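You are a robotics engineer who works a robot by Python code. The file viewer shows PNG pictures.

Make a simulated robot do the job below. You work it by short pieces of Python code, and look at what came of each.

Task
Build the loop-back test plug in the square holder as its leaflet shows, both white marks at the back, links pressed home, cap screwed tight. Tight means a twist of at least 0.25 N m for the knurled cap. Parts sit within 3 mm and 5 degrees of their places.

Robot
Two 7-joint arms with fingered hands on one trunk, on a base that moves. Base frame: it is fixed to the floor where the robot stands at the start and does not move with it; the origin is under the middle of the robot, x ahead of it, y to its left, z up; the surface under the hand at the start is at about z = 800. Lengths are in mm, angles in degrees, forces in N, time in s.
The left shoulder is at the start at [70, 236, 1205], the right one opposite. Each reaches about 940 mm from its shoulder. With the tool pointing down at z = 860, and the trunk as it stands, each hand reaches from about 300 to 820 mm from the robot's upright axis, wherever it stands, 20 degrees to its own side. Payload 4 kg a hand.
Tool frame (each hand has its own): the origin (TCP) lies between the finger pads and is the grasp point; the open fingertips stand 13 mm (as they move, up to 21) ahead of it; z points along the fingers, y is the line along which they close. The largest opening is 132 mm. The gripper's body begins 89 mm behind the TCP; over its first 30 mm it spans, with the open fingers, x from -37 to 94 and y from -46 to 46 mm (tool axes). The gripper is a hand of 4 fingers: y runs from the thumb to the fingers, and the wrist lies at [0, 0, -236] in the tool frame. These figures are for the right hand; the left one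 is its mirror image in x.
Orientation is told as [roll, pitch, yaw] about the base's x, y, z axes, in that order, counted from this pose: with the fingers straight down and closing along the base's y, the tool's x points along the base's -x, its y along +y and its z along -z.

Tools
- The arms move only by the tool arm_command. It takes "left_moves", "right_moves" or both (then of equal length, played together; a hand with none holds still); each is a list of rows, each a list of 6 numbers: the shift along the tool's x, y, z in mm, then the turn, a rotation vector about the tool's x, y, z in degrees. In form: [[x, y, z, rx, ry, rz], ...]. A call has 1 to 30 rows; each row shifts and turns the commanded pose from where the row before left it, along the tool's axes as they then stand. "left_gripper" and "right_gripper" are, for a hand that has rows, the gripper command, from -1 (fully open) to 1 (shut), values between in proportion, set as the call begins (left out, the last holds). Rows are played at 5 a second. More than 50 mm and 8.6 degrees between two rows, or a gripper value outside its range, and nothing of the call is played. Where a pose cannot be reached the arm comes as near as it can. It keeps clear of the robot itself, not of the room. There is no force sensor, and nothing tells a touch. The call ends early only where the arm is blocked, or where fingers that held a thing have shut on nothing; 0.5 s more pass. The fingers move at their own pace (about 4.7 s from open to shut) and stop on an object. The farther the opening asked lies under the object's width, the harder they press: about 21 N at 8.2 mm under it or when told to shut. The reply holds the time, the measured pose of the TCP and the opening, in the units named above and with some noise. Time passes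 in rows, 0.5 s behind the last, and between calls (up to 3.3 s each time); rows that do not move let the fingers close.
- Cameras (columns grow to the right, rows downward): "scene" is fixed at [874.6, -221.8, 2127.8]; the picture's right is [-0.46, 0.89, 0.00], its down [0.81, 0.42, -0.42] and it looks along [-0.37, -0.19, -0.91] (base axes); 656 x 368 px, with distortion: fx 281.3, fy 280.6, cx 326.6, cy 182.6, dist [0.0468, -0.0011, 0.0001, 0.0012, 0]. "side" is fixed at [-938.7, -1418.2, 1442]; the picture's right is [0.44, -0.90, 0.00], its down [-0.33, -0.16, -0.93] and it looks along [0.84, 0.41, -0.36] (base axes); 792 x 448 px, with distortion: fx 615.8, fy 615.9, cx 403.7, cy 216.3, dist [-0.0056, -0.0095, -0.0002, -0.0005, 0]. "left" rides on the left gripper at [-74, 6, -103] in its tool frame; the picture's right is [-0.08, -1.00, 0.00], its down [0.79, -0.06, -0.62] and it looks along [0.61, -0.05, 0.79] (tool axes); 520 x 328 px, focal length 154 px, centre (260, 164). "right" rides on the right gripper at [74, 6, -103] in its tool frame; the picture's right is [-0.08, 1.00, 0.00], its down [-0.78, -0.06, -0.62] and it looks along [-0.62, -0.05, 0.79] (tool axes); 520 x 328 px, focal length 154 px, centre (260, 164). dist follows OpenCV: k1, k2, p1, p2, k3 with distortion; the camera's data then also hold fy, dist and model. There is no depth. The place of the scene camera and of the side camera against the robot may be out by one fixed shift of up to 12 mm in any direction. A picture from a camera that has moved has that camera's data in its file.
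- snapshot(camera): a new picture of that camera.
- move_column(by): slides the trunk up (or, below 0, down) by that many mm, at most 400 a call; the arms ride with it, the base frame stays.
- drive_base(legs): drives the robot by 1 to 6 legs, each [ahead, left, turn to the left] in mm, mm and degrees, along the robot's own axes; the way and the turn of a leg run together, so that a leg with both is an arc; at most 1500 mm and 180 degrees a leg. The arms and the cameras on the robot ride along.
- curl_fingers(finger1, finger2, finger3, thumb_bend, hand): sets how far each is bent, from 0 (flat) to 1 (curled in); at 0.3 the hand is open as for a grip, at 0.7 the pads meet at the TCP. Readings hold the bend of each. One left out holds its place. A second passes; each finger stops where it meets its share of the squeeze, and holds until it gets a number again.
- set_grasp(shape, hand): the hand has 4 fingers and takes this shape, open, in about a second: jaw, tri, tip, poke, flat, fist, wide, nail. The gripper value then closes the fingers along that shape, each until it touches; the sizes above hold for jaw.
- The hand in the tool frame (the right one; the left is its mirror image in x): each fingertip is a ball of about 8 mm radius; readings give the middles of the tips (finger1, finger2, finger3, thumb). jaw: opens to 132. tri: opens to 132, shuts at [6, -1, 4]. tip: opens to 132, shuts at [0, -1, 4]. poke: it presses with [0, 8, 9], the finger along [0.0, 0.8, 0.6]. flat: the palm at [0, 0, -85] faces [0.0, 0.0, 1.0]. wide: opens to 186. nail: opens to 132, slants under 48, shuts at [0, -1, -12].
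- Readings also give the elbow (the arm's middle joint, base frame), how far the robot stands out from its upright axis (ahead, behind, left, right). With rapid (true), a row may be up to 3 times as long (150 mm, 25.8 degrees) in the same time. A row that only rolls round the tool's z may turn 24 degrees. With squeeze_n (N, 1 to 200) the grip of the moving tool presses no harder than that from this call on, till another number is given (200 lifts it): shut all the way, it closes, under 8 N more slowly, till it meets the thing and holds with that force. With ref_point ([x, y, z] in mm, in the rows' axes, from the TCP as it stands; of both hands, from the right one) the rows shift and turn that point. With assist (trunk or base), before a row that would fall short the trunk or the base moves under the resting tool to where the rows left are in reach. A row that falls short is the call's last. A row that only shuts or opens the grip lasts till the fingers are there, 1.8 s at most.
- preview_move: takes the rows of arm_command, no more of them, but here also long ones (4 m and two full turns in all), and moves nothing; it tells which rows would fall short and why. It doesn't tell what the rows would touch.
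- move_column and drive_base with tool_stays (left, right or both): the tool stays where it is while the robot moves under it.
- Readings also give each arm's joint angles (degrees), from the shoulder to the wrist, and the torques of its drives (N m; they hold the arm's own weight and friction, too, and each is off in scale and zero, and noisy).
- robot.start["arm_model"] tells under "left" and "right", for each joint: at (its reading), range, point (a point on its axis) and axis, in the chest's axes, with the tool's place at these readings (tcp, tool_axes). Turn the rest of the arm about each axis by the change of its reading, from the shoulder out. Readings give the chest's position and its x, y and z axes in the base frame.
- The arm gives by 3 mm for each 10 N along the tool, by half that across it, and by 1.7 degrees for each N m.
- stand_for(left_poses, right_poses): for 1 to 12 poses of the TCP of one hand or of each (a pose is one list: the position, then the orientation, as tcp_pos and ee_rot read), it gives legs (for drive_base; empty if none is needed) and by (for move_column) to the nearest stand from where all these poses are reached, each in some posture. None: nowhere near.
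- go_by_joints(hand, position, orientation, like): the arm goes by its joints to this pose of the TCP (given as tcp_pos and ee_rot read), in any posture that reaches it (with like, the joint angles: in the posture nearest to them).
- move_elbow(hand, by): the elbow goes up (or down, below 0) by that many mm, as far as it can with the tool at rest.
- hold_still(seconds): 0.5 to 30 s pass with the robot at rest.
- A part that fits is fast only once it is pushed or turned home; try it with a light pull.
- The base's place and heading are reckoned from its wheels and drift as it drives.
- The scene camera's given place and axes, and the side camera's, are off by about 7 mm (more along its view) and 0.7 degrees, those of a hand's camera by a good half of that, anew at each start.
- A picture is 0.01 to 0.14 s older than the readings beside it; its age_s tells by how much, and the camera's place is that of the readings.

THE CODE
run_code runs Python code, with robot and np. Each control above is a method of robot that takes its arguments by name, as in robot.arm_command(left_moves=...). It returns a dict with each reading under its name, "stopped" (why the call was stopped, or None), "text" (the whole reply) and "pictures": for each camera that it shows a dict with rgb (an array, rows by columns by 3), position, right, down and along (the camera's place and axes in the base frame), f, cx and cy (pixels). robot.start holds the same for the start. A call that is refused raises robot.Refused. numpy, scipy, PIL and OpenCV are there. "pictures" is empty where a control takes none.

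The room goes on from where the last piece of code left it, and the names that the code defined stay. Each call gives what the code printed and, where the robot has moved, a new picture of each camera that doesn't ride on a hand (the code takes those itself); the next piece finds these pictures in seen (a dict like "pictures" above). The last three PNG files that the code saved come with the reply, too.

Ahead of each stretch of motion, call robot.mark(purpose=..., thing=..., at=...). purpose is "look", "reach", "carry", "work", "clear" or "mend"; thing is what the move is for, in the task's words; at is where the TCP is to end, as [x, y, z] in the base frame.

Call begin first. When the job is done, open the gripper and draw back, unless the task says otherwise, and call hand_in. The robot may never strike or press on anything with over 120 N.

Request:
begin()

```text
The code runs in /workdir/runs/start0.
time: 0.0
left_tcp_pos: [485.1, -21.4, 1112.2]
left_ee_rot: [0.1, 0.0, 0.0]
left_finger_gap: 131.6
left_shape: jaw
left_bend: [0.3, 0.3, 0.3, 0.3]
left_fingertips: [[-23.6, 74.7, 5.5], [-0.1, 74.6, 5.7], [23.1, 74.6, 5.2], [-0.1, -76.2, 4.4]]
left_joint angles: [129.3, 6.1, -103.1, 89.7, -82.0, 39.0, -98.2]
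left_joint torques: [17.84, 3.19, 7.03, -6.61, 0.11, 0.06, -0.13]
left_elbow: [345.0, 242.0, 1425.2]
right_tcp_pos: [400.7, -422.7, 1057.3]
right_ee_rot: [0.1, 0.0, 0.0]
right_finger_gap: 132.0
right_shape: jaw
right_bend: [0.3, 0.3, 0.3, 0.3]
right_fingertips: [[23.0, 74.3, 4.8], [0.4, 73.3, 4.3], [-23.5, 74.2, 5.1], [0.1, -73.8, 3.9]]
right_joint angles: [-3.8, 131.5, 6.0, 121.2, -66.0, 34.8, 42.6]
right_joint torques: [7.48, 14.68, 4.81, -2.74, 0.04, 0.09, 0.04]
right_elbow: [115.6, -494.5, 1435.6]
trunk travel left (down, up): [-684.0, 256.0]
robot x, y, heading: [2.6, 1.8, 0.0]
stands out: [585.0, 288.0, 306.0, 580.0]
chest position: [4.4, -2.2, 1206.1]
chest axes: [[1.0, 0.0, -0.0029], [0.0, 1.0, 0.0016], [0.0029, -0.0016, 1.0]]
at 0 s; pictures: scene, side
```

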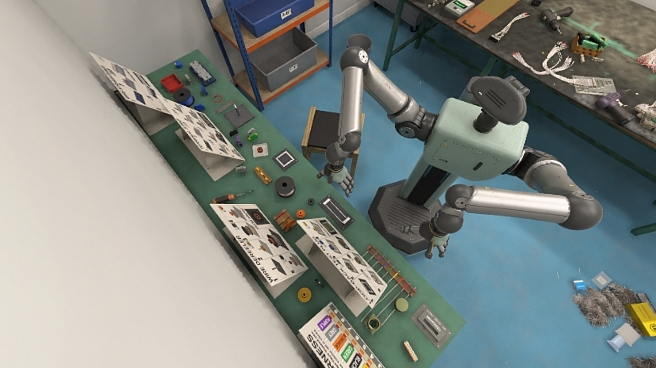

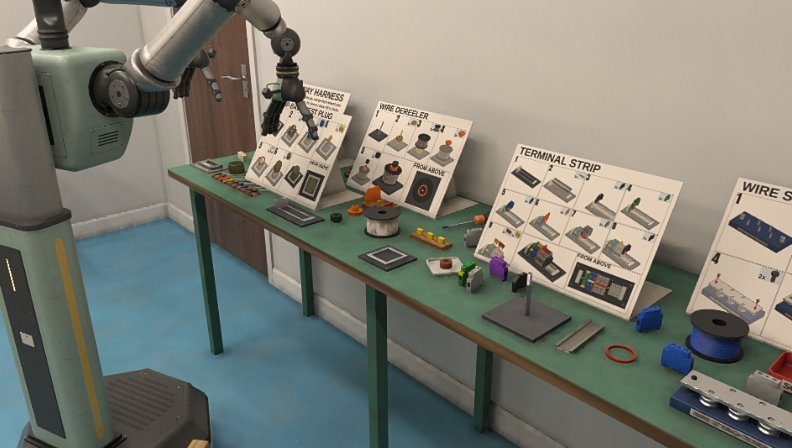

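```python
from PIL import Image
import cv2
print(robot.start.keys())
def save(im,name,box=None,s=1):
    a=im
    if box: a=a[box[1]:box[3],box[0]:box[2]]
    a=cv2.resize(a,None,fx=s,fy=s,interpolation=cv2.INTER_CUBIC)
    Image.fromarray(a).save(name)
P={}
for c in ['scene','side','left','right']:
    r=robot.snapshot(camera=c)
    P[c]=r['pictures'][c]
    print(c,{k:v for k,v in P[c].items() if k!='rgb'})
save(P['left']['rgb'],'l.png',s=3)
save(P['right']['rgb'],'r.png',s=3)
save(P['scene']['rgb'],'s.png',(260,170,480,368),s=5)
print(robot.start['arm_model'])
```

```text
dict_keys(['stopped', 'text', 'time', 'left_tcp_pos', 'left_ee_rot', 'left_finger_gap', 'left_shape', 'left_bend', 'left_fingertips', 'left_joint angles', 'left_joint torques', 'left_elbow', 'right_tcp_pos', 'right_ee_rot', 'right_finger_gap', 'right_shape', 'right_bend', 'right_fingertips', 'right_joint angles', 'right_joint torques', 'right_elbow', 'trunk travel left (down, up)', 'robot x, y, heading', 'stands out', 'chest position', 'chest axes', 'pictures', 'arm_model'])
scene {'position': array([ 874.6, -221.8, 2127.8]), 'right': array([-0.4583,  0.8888,  0.    ]), 'down': array([ 0.806 ,  0.4155, -0.4216]), 'along': array([-0.3747, -0.1932, -0.9068]), 'f': 281.3, 'cx': 326.6, 'cy': 182.6, 'fy': 280.6, 'dist': array([ 0.0468, -0.0011,  0.0001,  0.0012,  0.    ]), 'model': 'radial', 'age_s': 0.016}
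side {'position': array([ -938.7, -1418.2,  1442. ]), 'right': array([ 0.4415, -0.8973,  0.    ]), 'down': array([-0.326 , -0.1604, -0.9317]), 'along': array([ 0.8359,  0.4113, -0.3633]), 'f': 615.8, 'cx': 403.7, 'cy': 216.3, 'fy': 615.9, 'dist': array([-0.0056, -0.0095, -0.0002, -0.0005,  0.    ]), 'model': 'radial', 'age_s': 0.015}
left {'position': array([ 559.7,  -16. , 1214.6]), 'right': array([ 7.660e-02, -9.971e-01, -3.000e-04]), 'down': array([-0.7838, -0.0604,  0.618 ]), 'along': array([-0.6162, -0.0471, -0.7862]), 'f': 153.7, 'cx': 260.0, 'cy': 164.0, 'age_s': 0.021}
right {'position': array([ 325.8, -416.9, 1161.6]), 'right': array([7.74e-02, 9.97e-01, 6.00e-04]), 'down': array([ 0.7848, -0.0612,  0.6167]), 'along': array([ 0.6148, -0.0473, -0.7871]), 'f': 153.7, 'cx': 260.0, 'cy': 164.0, 'age_s': 0.035}
{'left': {'at': [129.35, 6.12, -103.09, 89.71, -81.97, 39.03, -98.16], 'range': [[-66.0, 170.0], [-23.0, 147.0], [-147.0, 147.0], [2.0, 144.0], [-84.0, 84.0], [-115.0, 115.0], [-172.0, 172.0]], 'point': [[66.5, 164.2, 0.2], [66.5, 237.4, 0.1], [146.4, 248.6, 66.0], [340.0, 244.4, 216.4], [427.9, -23.3, 207.2], [477.2, -16.5, 146.4], [477.4, -16.7, 91.4]], 'axis': [[0.0, -1.0, 0.0016], [-0.6362, 0.0012, 0.7715], [-0.7671, -0.1076, -0.6325], [0.6011, 0.224, -0.7672], [-0.7659, -0.1125, -0.633], [-0.1419, 0.9899, -0.0043], [-0.0048, 0.0037, 1.0]], 'slides': [False, False, False, False, False, False, False], 'tcp': [478.3, -17.4, -89.9], 'tool_axes': [[-1.0, 0.0, -0.0048], [0.0, 1.0, -0.0037], [0.0048, -0.0037, -1.0]]}, 'right': {'at': [-3.78, 131.49, 5.95, 121.23, -66.02, 34.76, 42.56], 'range': [[-66.0, 170.0], [-23.0, 147.0], [-147.0, 147.0], [2.0, 144.0], [-84.0, 84.0], [-115.0, 115.0], [-172.0, 172.0]], 'point': [[66.5, -160.3, 0.7], [66.5, -233.6, 0.8], [70.9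, -311.5, 69.9], [112.3, -491.3, 231.4], [362.6, -385.1, 156.7], [393.2, -418.2, 92.4], [393.4, -418.3, 37.4]], 'axis': [[0.0, -1.0, 0.0016], [-0.998, 0.0001, 0.0631], [0.0418, -0.748, 0.6624], [-0.0565, 0.6601, 0.749], [0.553, -0.604, 0.574], [0.7366, 0.6764, 0.002], [0.0047, -0.0021, -1.0]], 'slides': [False, False, False, False, False, False, False], 'tcp': [394.3, -418.7, -143.9], 'tool_axes': [[-1.0, 0.0, -0.0047], [0.0, 1.0, -0.0021], [0.0047, -0.0021, -1.0]]}}
at 0 s; pictures: l.png, r.png, s.png
```

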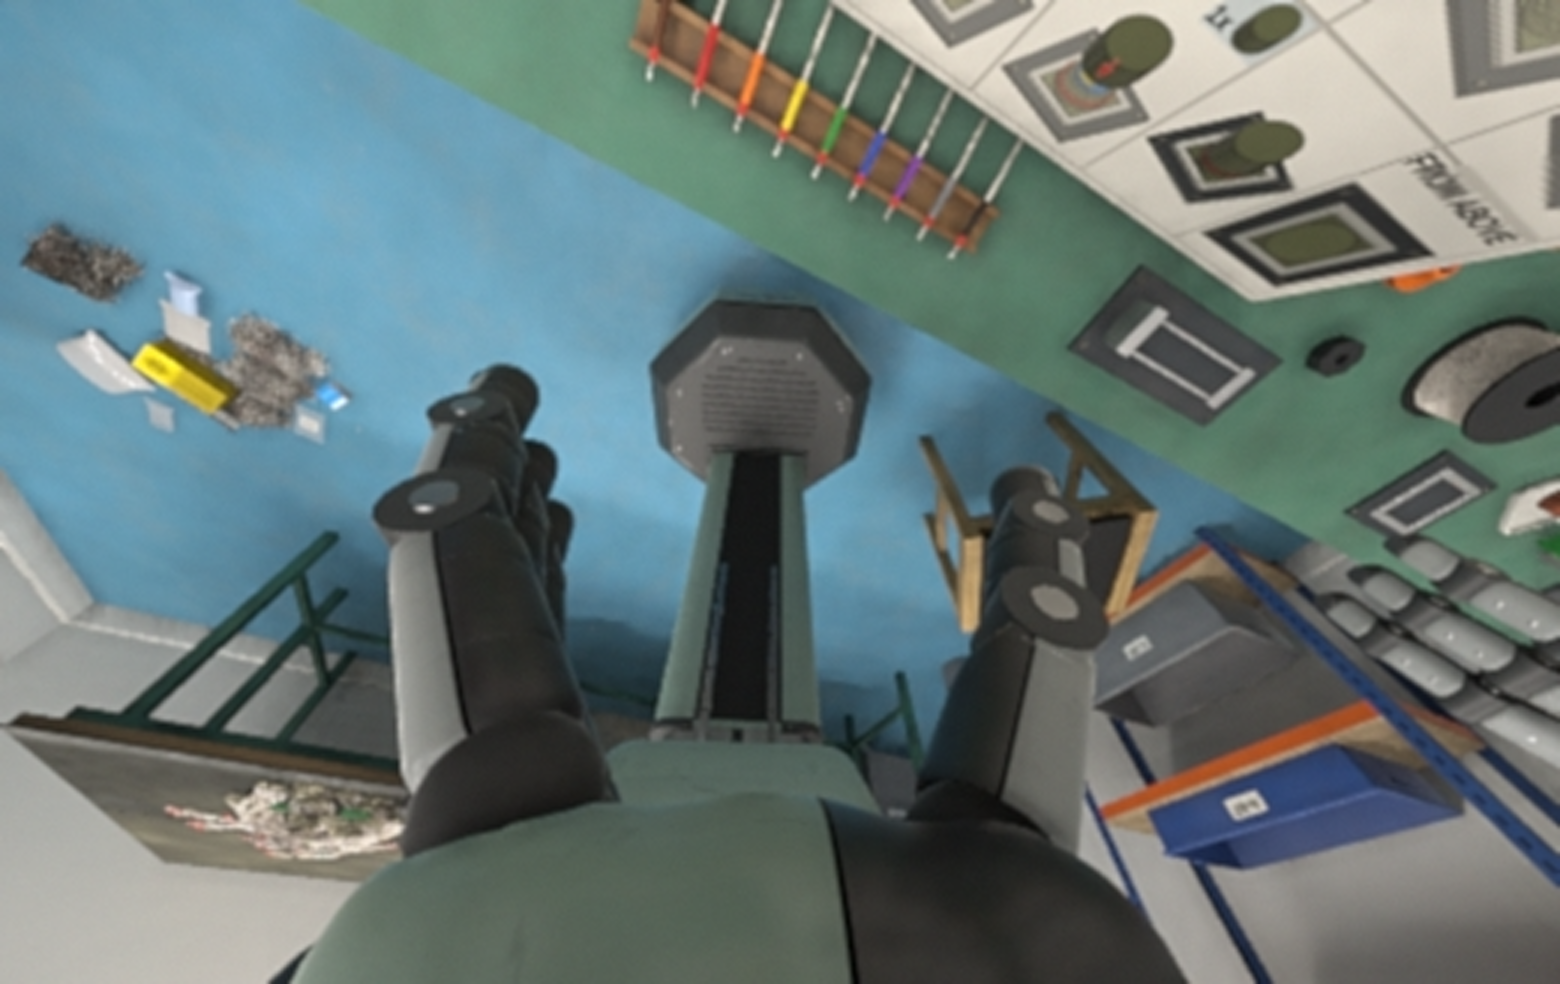

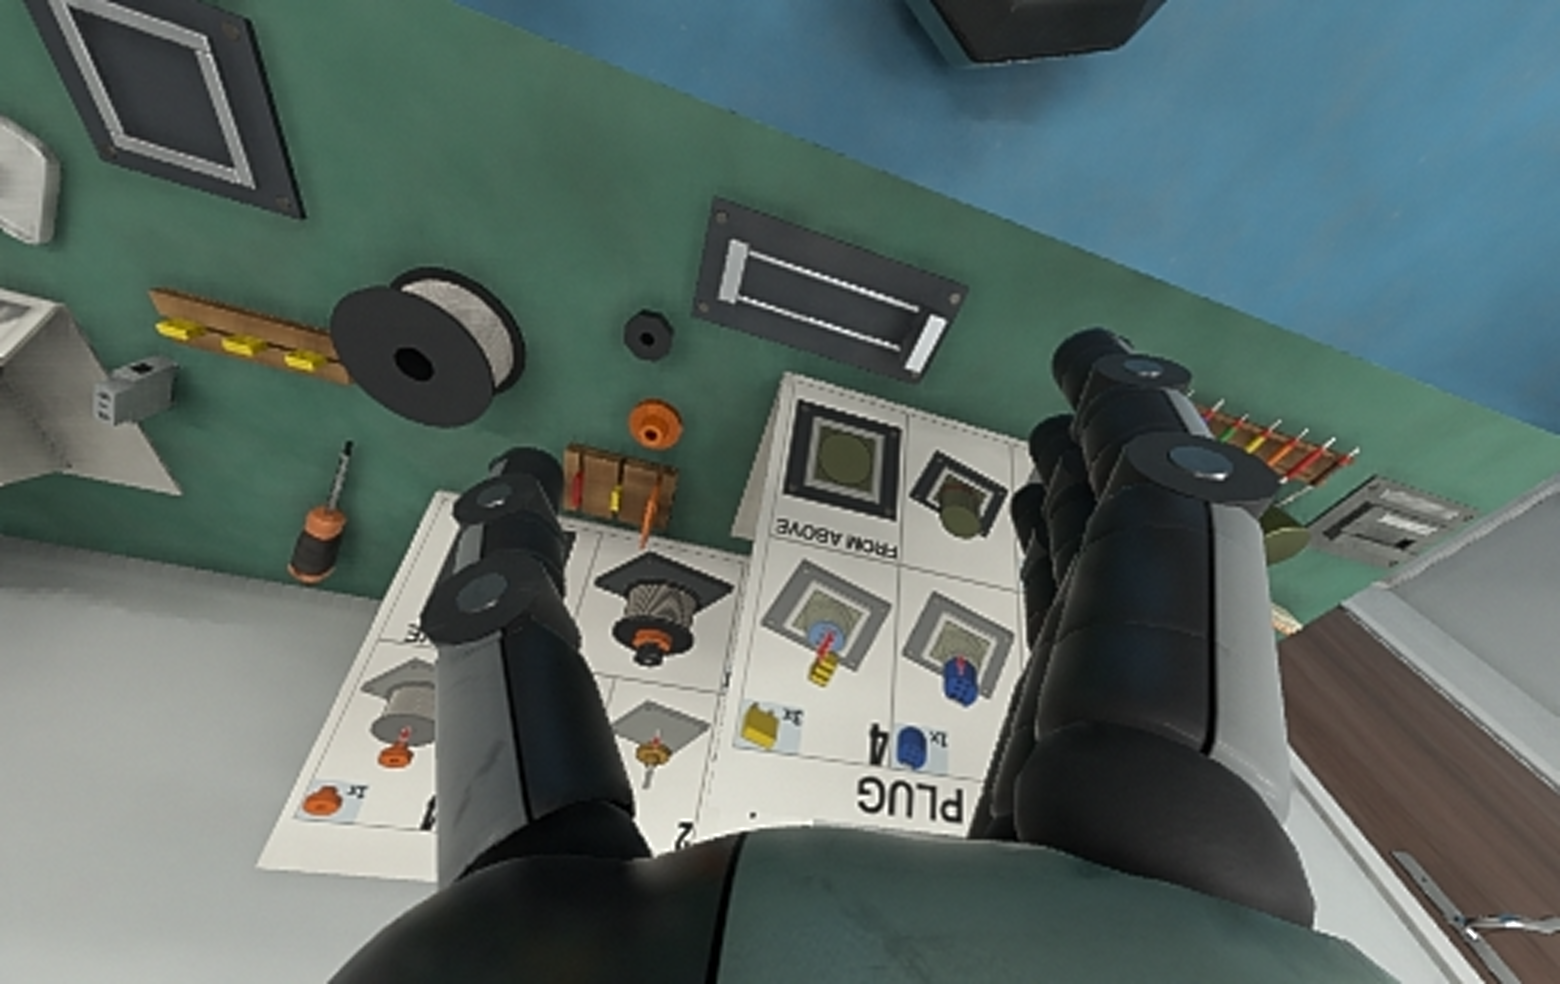

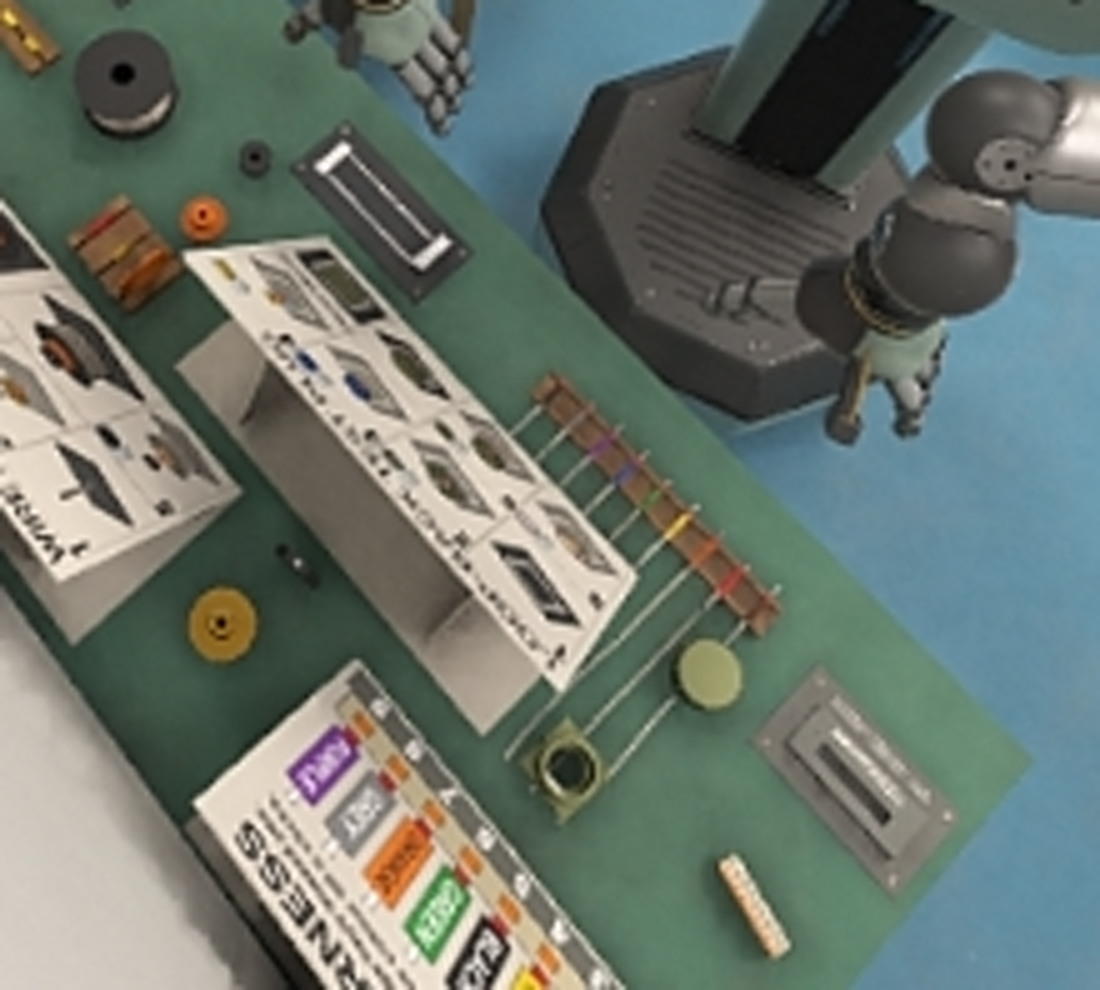

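```python
def avg(c,n=8):
    ims=[]
    for i in range(n):
        r=robot.snapshot(camera=c); ims.append(r['pictures'][c]['rgb'].astype(float))
    p=dict(r['pictures'][c]); p['rgb']=np.clip(np.mean(ims,0),0,255).astype(np.uint8)
    print(r['time'])
    return p
A={c:avg(c,4) for c in ['scene','side','left','right']}
save(A['side']['rgb'],'a.png',(230,80,370,230),s=8)
save(A['side']['rgb'],'b.png',(340,190,700,400),s=4)
save(A['scene']['rgb'],'c.png',(140,50,330,230),s=6)
```

```text
Traceback (most recent call last):
  File "code2", line 9, in <module>
    A={c:avg(c,4) for c in ['scene','side','left','right']}
         ~~~^^^^^
  File "code2", line 7, in avg
    print(r['time'])
          ~^^^^^^^^
KeyError: 'time'
at 0 s; pictures: none, as the robot has not moved
```

```python
def avg(c,n=8):
    ims=[]
    for i in range(n):
        r=robot.snapshot(camera=c); ims.append(r['pictures'][c]['rgb'].astype(float))
    p=dict(r['pictures'][c]); p['rgb']=np.clip(np.mean(ims,0),0,255).astype(np.uint8)
    return p
print(r['text'])
A={c:avg(c,4) for c in ['scene','side','left','right']}
save(A['side']['rgb'],'a.png',(230,80,370,230),s=8)
save(A['side']['rgb'],'b.png',(340,190,700,400),s=4)
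save(A['scene']['rgb'],'c.png',(140,50,330,230),s=6)
```

```text
taken
at 0 s; pictures: a.png, b.png, c.png
```

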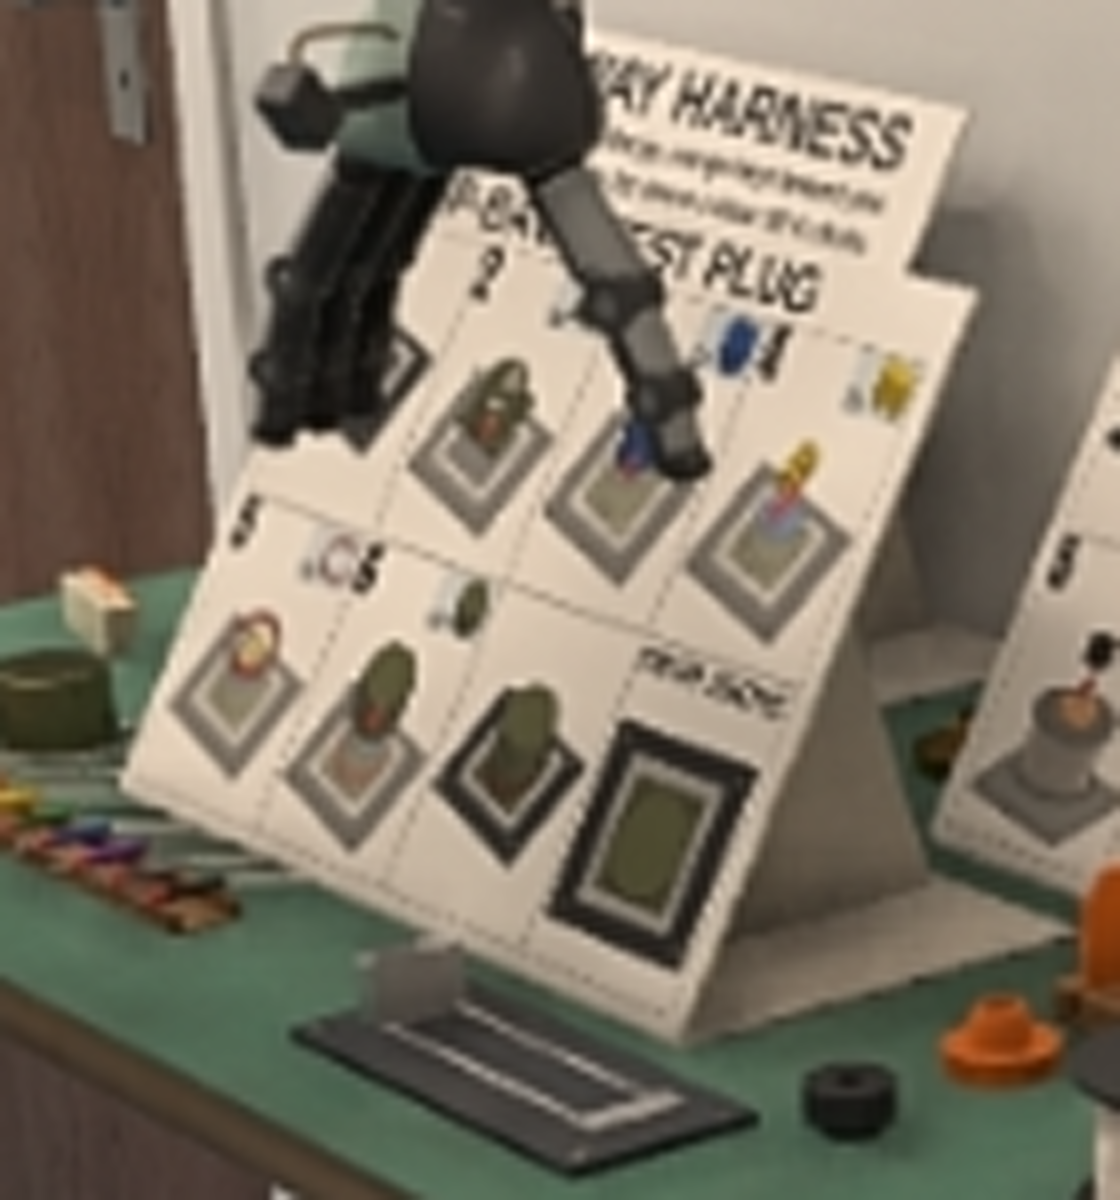

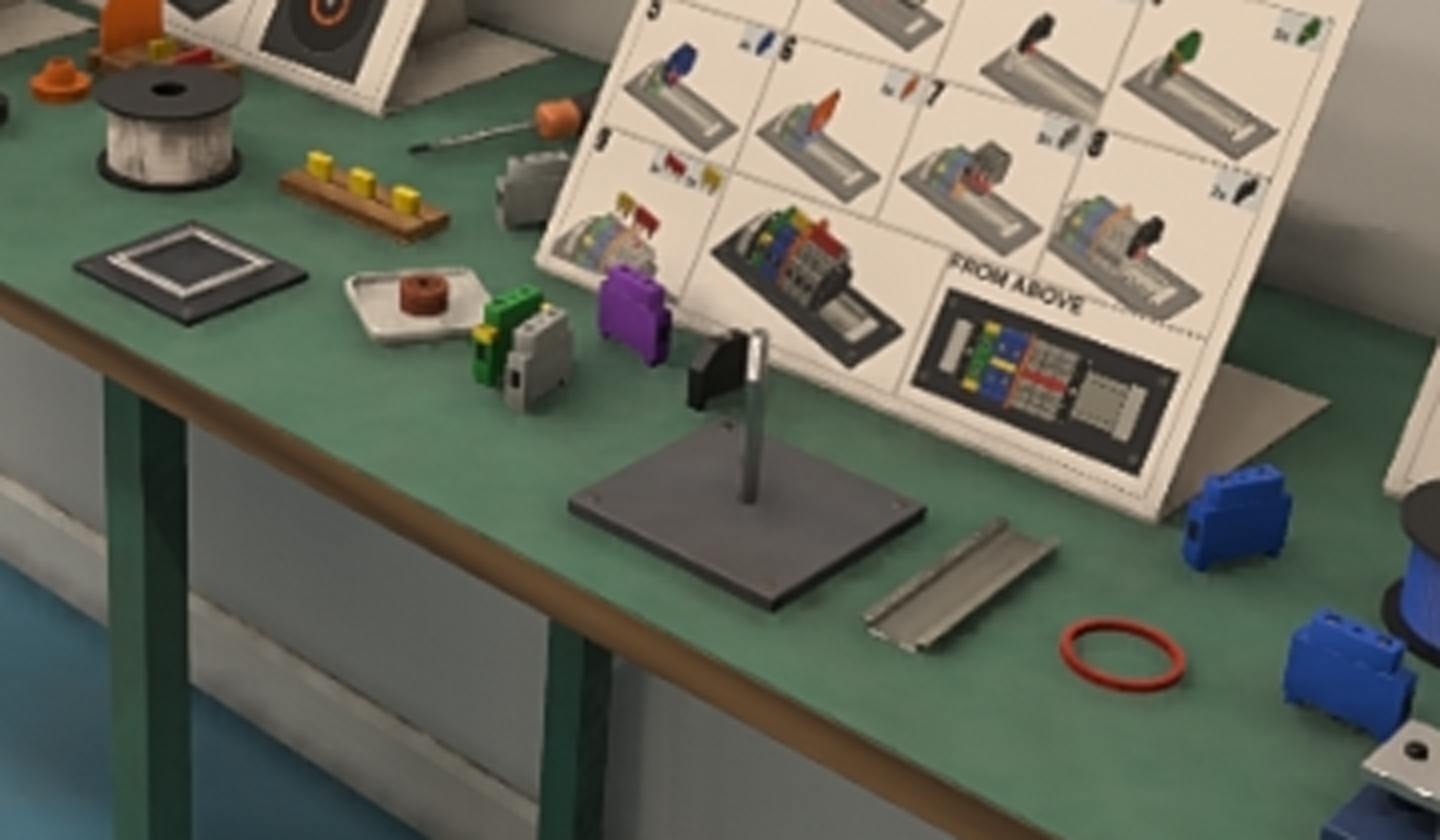

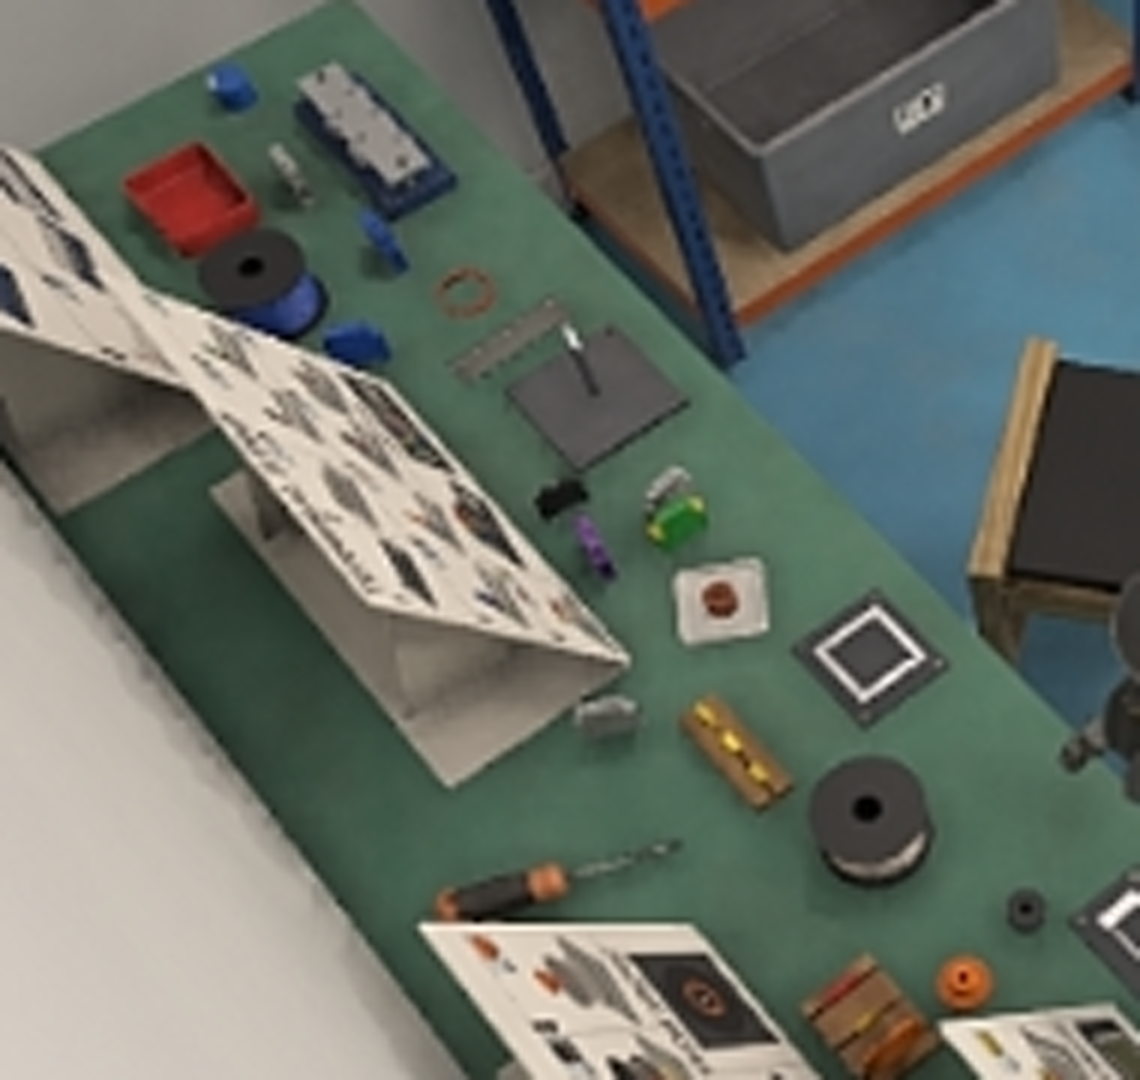

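```python
from scipy.spatial.transform import Rotation as Rot
def Kof(p):
    return np.array([[p['f'],0,p['cx']],[0,p.get('fy',p['f']),p['cy']],[0,0,1.]]), np.array(p.get('dist',np.zeros(5)),float)
def Rof(p): return np.array([p['right'],p['down'],p['along']],float)
def ray(p,u,v):
    K,d=Kof(p)
    n=cv2.undistortPoints(np.array([[[u,v]]],float),K,d)[0,0]
    w=Rof(p).T@np.array([n[0],n[1],1]); return w/np.linalg.norm(w)
def hit(p,u,v,z):
    w=ray(p,u,v); return p['position']+w*(z-p['position'][2])/w[2]
def proj(p,X):
    X=np.atleast_2d(np.array(X,float)); K,d=Kof(p)
    c=(X-p['position'])@Rof(p).T
    x=c[:,0]/c[:,2]; y=c[:,1]/c[:,2]; r2=x*x+y*y
    k=1+d[0]*r2+d[1]*r2**2+d[4]*r2**3
    xd=x*k+2*d[2]*x*y+d[3]*(r2+2*x*x); yd=y*k+d[2]*(r2+2*y*y)+2*d[3]*x*y
    o=np.c_[K[0,0]*xd+K[0,2],K[1,1]*yd+K[1,2]]
    o[c[:,2]<=0]=-1e4
    return o
def tri(obs):
    Am=np.zeros((3,3));b=np.zeros(3)
    for p,u,v in obs:
        w=ray(p,u,v);M=np.eye(3)-np.outer(w,w);Am+=M;b+=M@p['position']
    X=np.linalg.solve(Am,b)
    return X,[float(np.linalg.norm(np.cross(X-p['position'],ray(p,u,v)))) for p,u,v in obs]
def ortho(p,O,ex,ey,w,h,s):
    # O: top-left 3D, ex: right, ey: down, w,h mm, s px/mm
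    U,V=np.meshgrid(np.arange(int(w*s))/s,np.arange(int(h*s))/s)
    X=np.array(O,float)+U[...,None]*np.array(ex,float)+V[...,None]*np.array(ey,float)
    q=proj(p,X.reshape(-1,3)).reshape(U.shape+(2,)).astype(np.float32)
    return cv2.remap(p['rgb'],q[...,0],q[...,1],cv2.INTER_CUBIC)
np.set_printoptions(precision=2,suppress=True,linewidth=160)
S,D=A['scene'],A['side']
def sc(x,y): return (140+(x+.5)/6-.5,50+(y+.5)/6-.5)
def sd(x,y): return (340+(x+.5)/4-.5,190+(y+.5)/4-.5)
for n,a,b in [('ring',(466,292),(1123,653)),('holderFR',(874,591),(189,318)),('holderFL',(947,665),(75,265)),('holderBL',(866,727),(193,221)),('holderBR',(793,650),(308,273)),('plate',(582,468),(729,418)),('plate2',(689,400),(569,503))]:
    print(n,tri([(S,*sc(*a)),(D,*sd(*b))]))
def s2(x,y): return (260+(x+.5)/5-.5,170+(y+.5)/5-.5)
print('corner L',hit(S,*s2(1030,762),800),'corner R',hit(S,*sc(347,-2),800))
print('shell',hit(S,*s2(567,770),820),'cap',hit(S,*s2(710,675),830),'insert',hit(S,*sc(228,83),830))
```

```text
ring (array([  121.81, -1351.58,   785.54]), [2.215316646103833, 2.2153166461036253])
holderFR (array([ 236.  , -802.31,  790.42]), [6.2991678753845655, 6.299167875384691])
holderFL (array([ 272.27, -703.38,  789.53]), [6.87687438619941, 6.87687438619941])
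holderBL (array([ 362.16, -737.33,  790.49]), [4.689309084591017, 4.689309084590936])
holderBR (array([ 324.75, -837.22,  789.82]), [4.432030729384715, 4.432030729385194])
plate (array([  249.44, -1123.36,   792.43]), [0.6643779043390976, 0.6643779043392587])
plate2 (array([  132.27, -1075.94,   789.59]), [4.139581970418458, 4.139581970418207])
corner L [630.39 300.72 800.  ] corner R [ -142.63 -1696.08   800.  ]
shell [816.66 -37.47 820.  ] cap [696.65  39.45 830.  ] insert [   36.41 -1693.01   830.  ]
at 0 s; pictures: none, as the robot has not moved
```

```python
TH=np.radians(-21.0)
ea=np.array([np.cos(TH),np.sin(TH),0]); eb=np.array([-np.sin(TH),np.cos(TH),0]); ez=np.array([0,0,1.])
def W(a,b,z): return a*ea+b*eb+z*ez
def B(X): return np.array([np.dot(X,ea),np.dot(X,eb),X[2]])
def top(p,a0,a1,b0,b1,z,s,grid=100):
    im=ortho(p,W(a1,b1,z),-eb,-ea,b1-b0,a1-a0,s).copy()
    if grid:
        for a in range(int(np.ceil(a0/grid)*grid),int(a1),grid):
            y=int((a1-a)*s); cv2.line(im,(0,y),(12,y),(255,255,0),1); cv2.putText(im,str(a),(14,y+4),0,0.4,(255,255,0),1)
            for b in range(int(np.ceil(b0/grid)*grid),int(b1),grid):
                cv2.circle(im,(int((b1-b)*s),y),1,(255,0,255),-1)
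        for b in range(int(np.ceil(b0/grid)*grid),int(b1),grid):
            x=int((b1-b)*s); cv2.line(im,(x,0),(x,10),(255,255,0),1); cv2.putText(im,str(b),(x-15,22),0,0.4,(255,0,0),1)
    return im
save(top(S,-400,1200,-1800,700,788,0.7),'a.png')
save(top(S,-900,700,-1800,700,0,0.6),'b.png')
L,Rr=A['left'],A['right']
def h3(x,y): return ((x+.5)/3-.5,(y+.5)/3-.5)
def s8(x,y): return (230+(x+.5)/8-.5,80+(y+.5)/8-.5)
print('rail holder corners')
print(tri([(L,*h3(1068,347)),(Rr,*h3(968,287))]))
print(tri([(L,*h3(1204,425)),(Rr,*h3(716,198))]))
print(tri([(L,*h3(1282,362)),(Rr,*h3(692,317))]))
print(tri([(L,*h3(1141,264)),(Rr,*h3(920,383))]))
BRc=tri([(L,*h3(1250,300)),(Rr,*h3(785,373)),(D,*s8(690,1042))]);print(BRc)
TRc=tri([(S,*s2(186,252)),(D,*s8(975,290))]);print(TRc)
BLc=tri([(S,*s2(637,575)),(D,*s8(122,785))]);print(BLc)
BRc2=tri([(S,*s2(328,238)),(D,*s8(690,1042))]);print(BRc2)
```

```text
rail holder corners
(array([ 425.52, -287.41,  803.55]), [0.11665957433022822, 0.11665957433019368])
(array([ 357.31, -462.4 ,  803.03]), [0.7286781688860658, 0.7286781688860885])
(array([ 428.88, -491.27,  805.27]), [1.7613259186008594, 1.7613259186008583])
(array([ 497.48, -314.41,  804.98]), [0.506332092791011, 0.506332092790903])
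(array([ 479.66, -427.63,  798.27]), [3.6337273242492985, 4.057281143502131, 2.931571213849816])
(array([ 628.61, -477.28, 1053.95]), [3.710523343735079, 3.7105233437350007])
(array([642.33, -34.32, 792.89]), [4.973881569872068, 4.973881569871994])
(array([ 492.36, -423.93,  790.94]), [2.514595710575368, 2.514595710575355])
at 0 s; pictures: a.png, b.png
```

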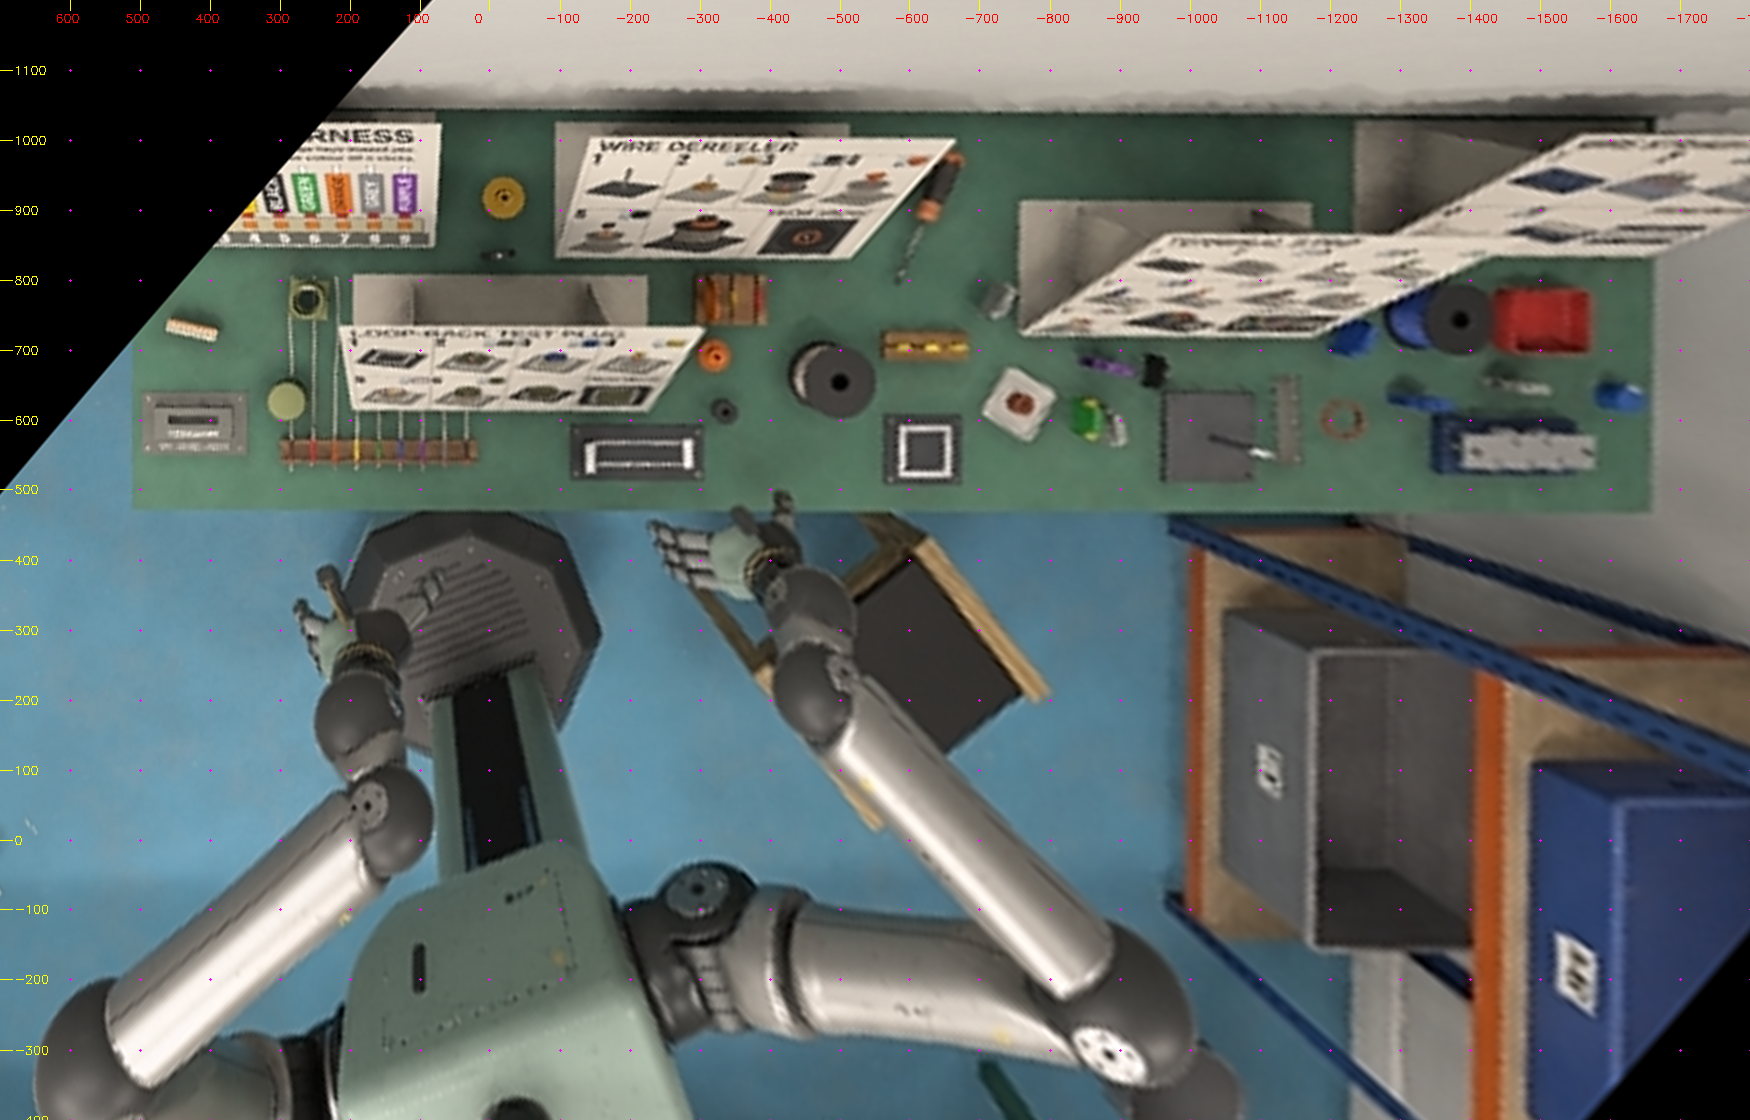

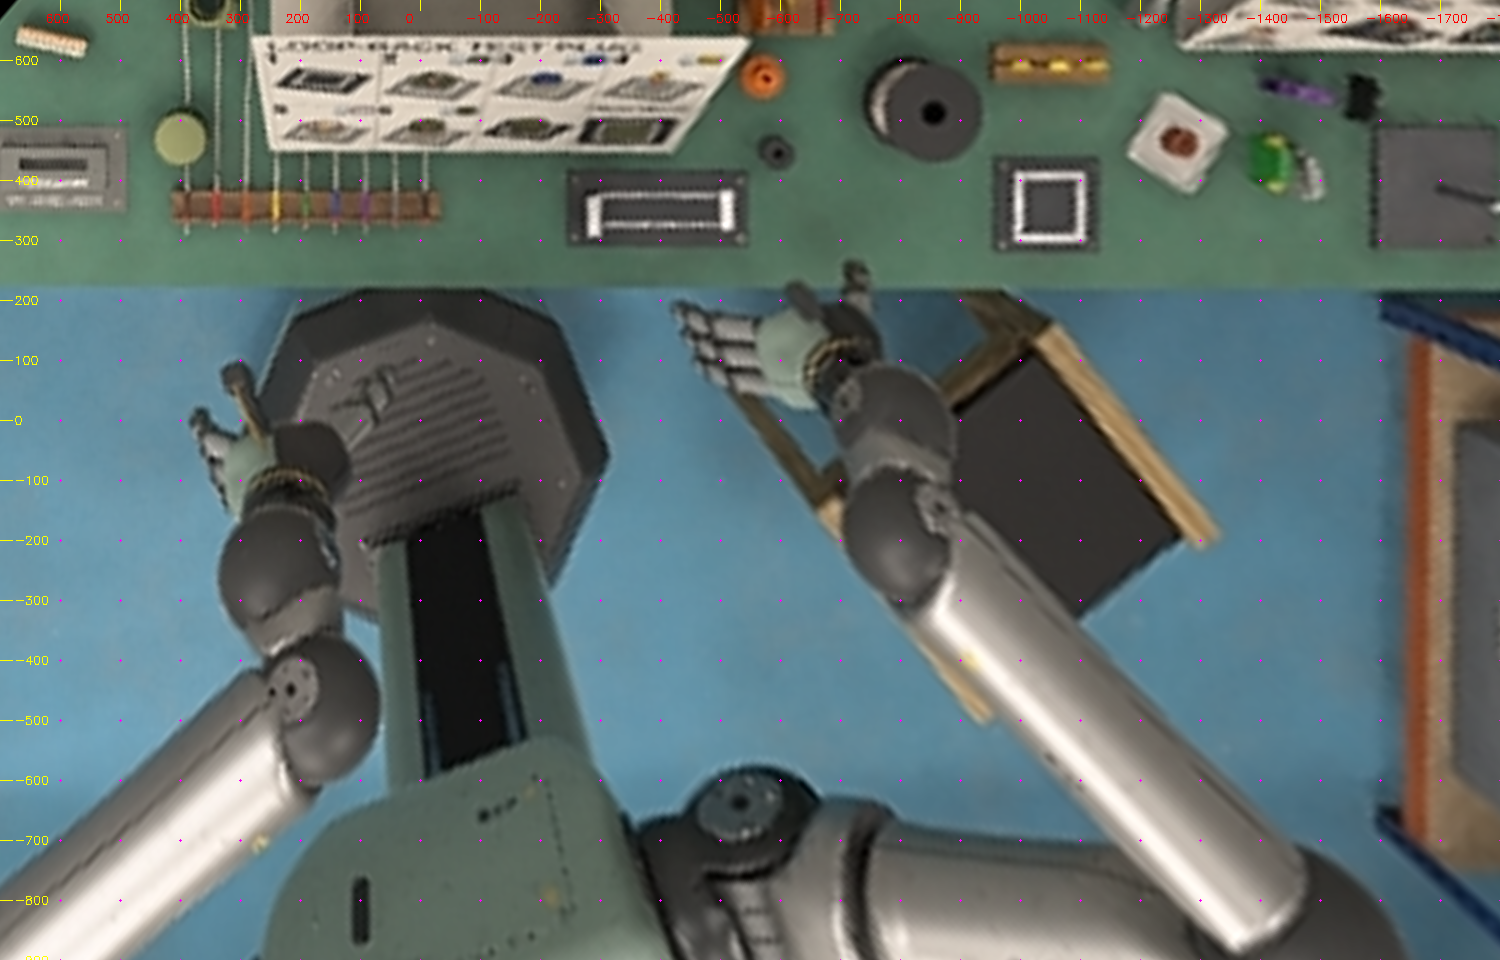

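```python
save(S['rgb'],'a.png',(190,0,430,210),s=6)
save(L['rgb'],'b.png',(280,110,480,260),s=7)
O=TRc[0]+(BLc[0]-BRc2[0]); ex=BRc2[0]-BLc[0]; wl=np.linalg.norm(ex); ex/=wl; ey=BRc2[0]-TRc[0]; hl=np.linalg.norm(ey); ey/=hl
print(wl,hl,ex@ey)
ims=[ortho(p,O-ex*20-ey*20+(np.array([-10,-3,8]) if p in (0,) else 0),ex,ey,wl+40,hl+40,2) if False else ortho(p,O-ex*20-ey*20,ex,ey,wl+40,hl+40,1.8) for p in (S,D,L,Rr)]
save(np.vstack([np.hstack(ims[:2]),np.hstack(ims[2:])]),'c.png')
```

```text
417.4807313308828 300.9675669021404 0.0012522762203564075
at 0 s; pictures: a.png, b.png, c.png
```

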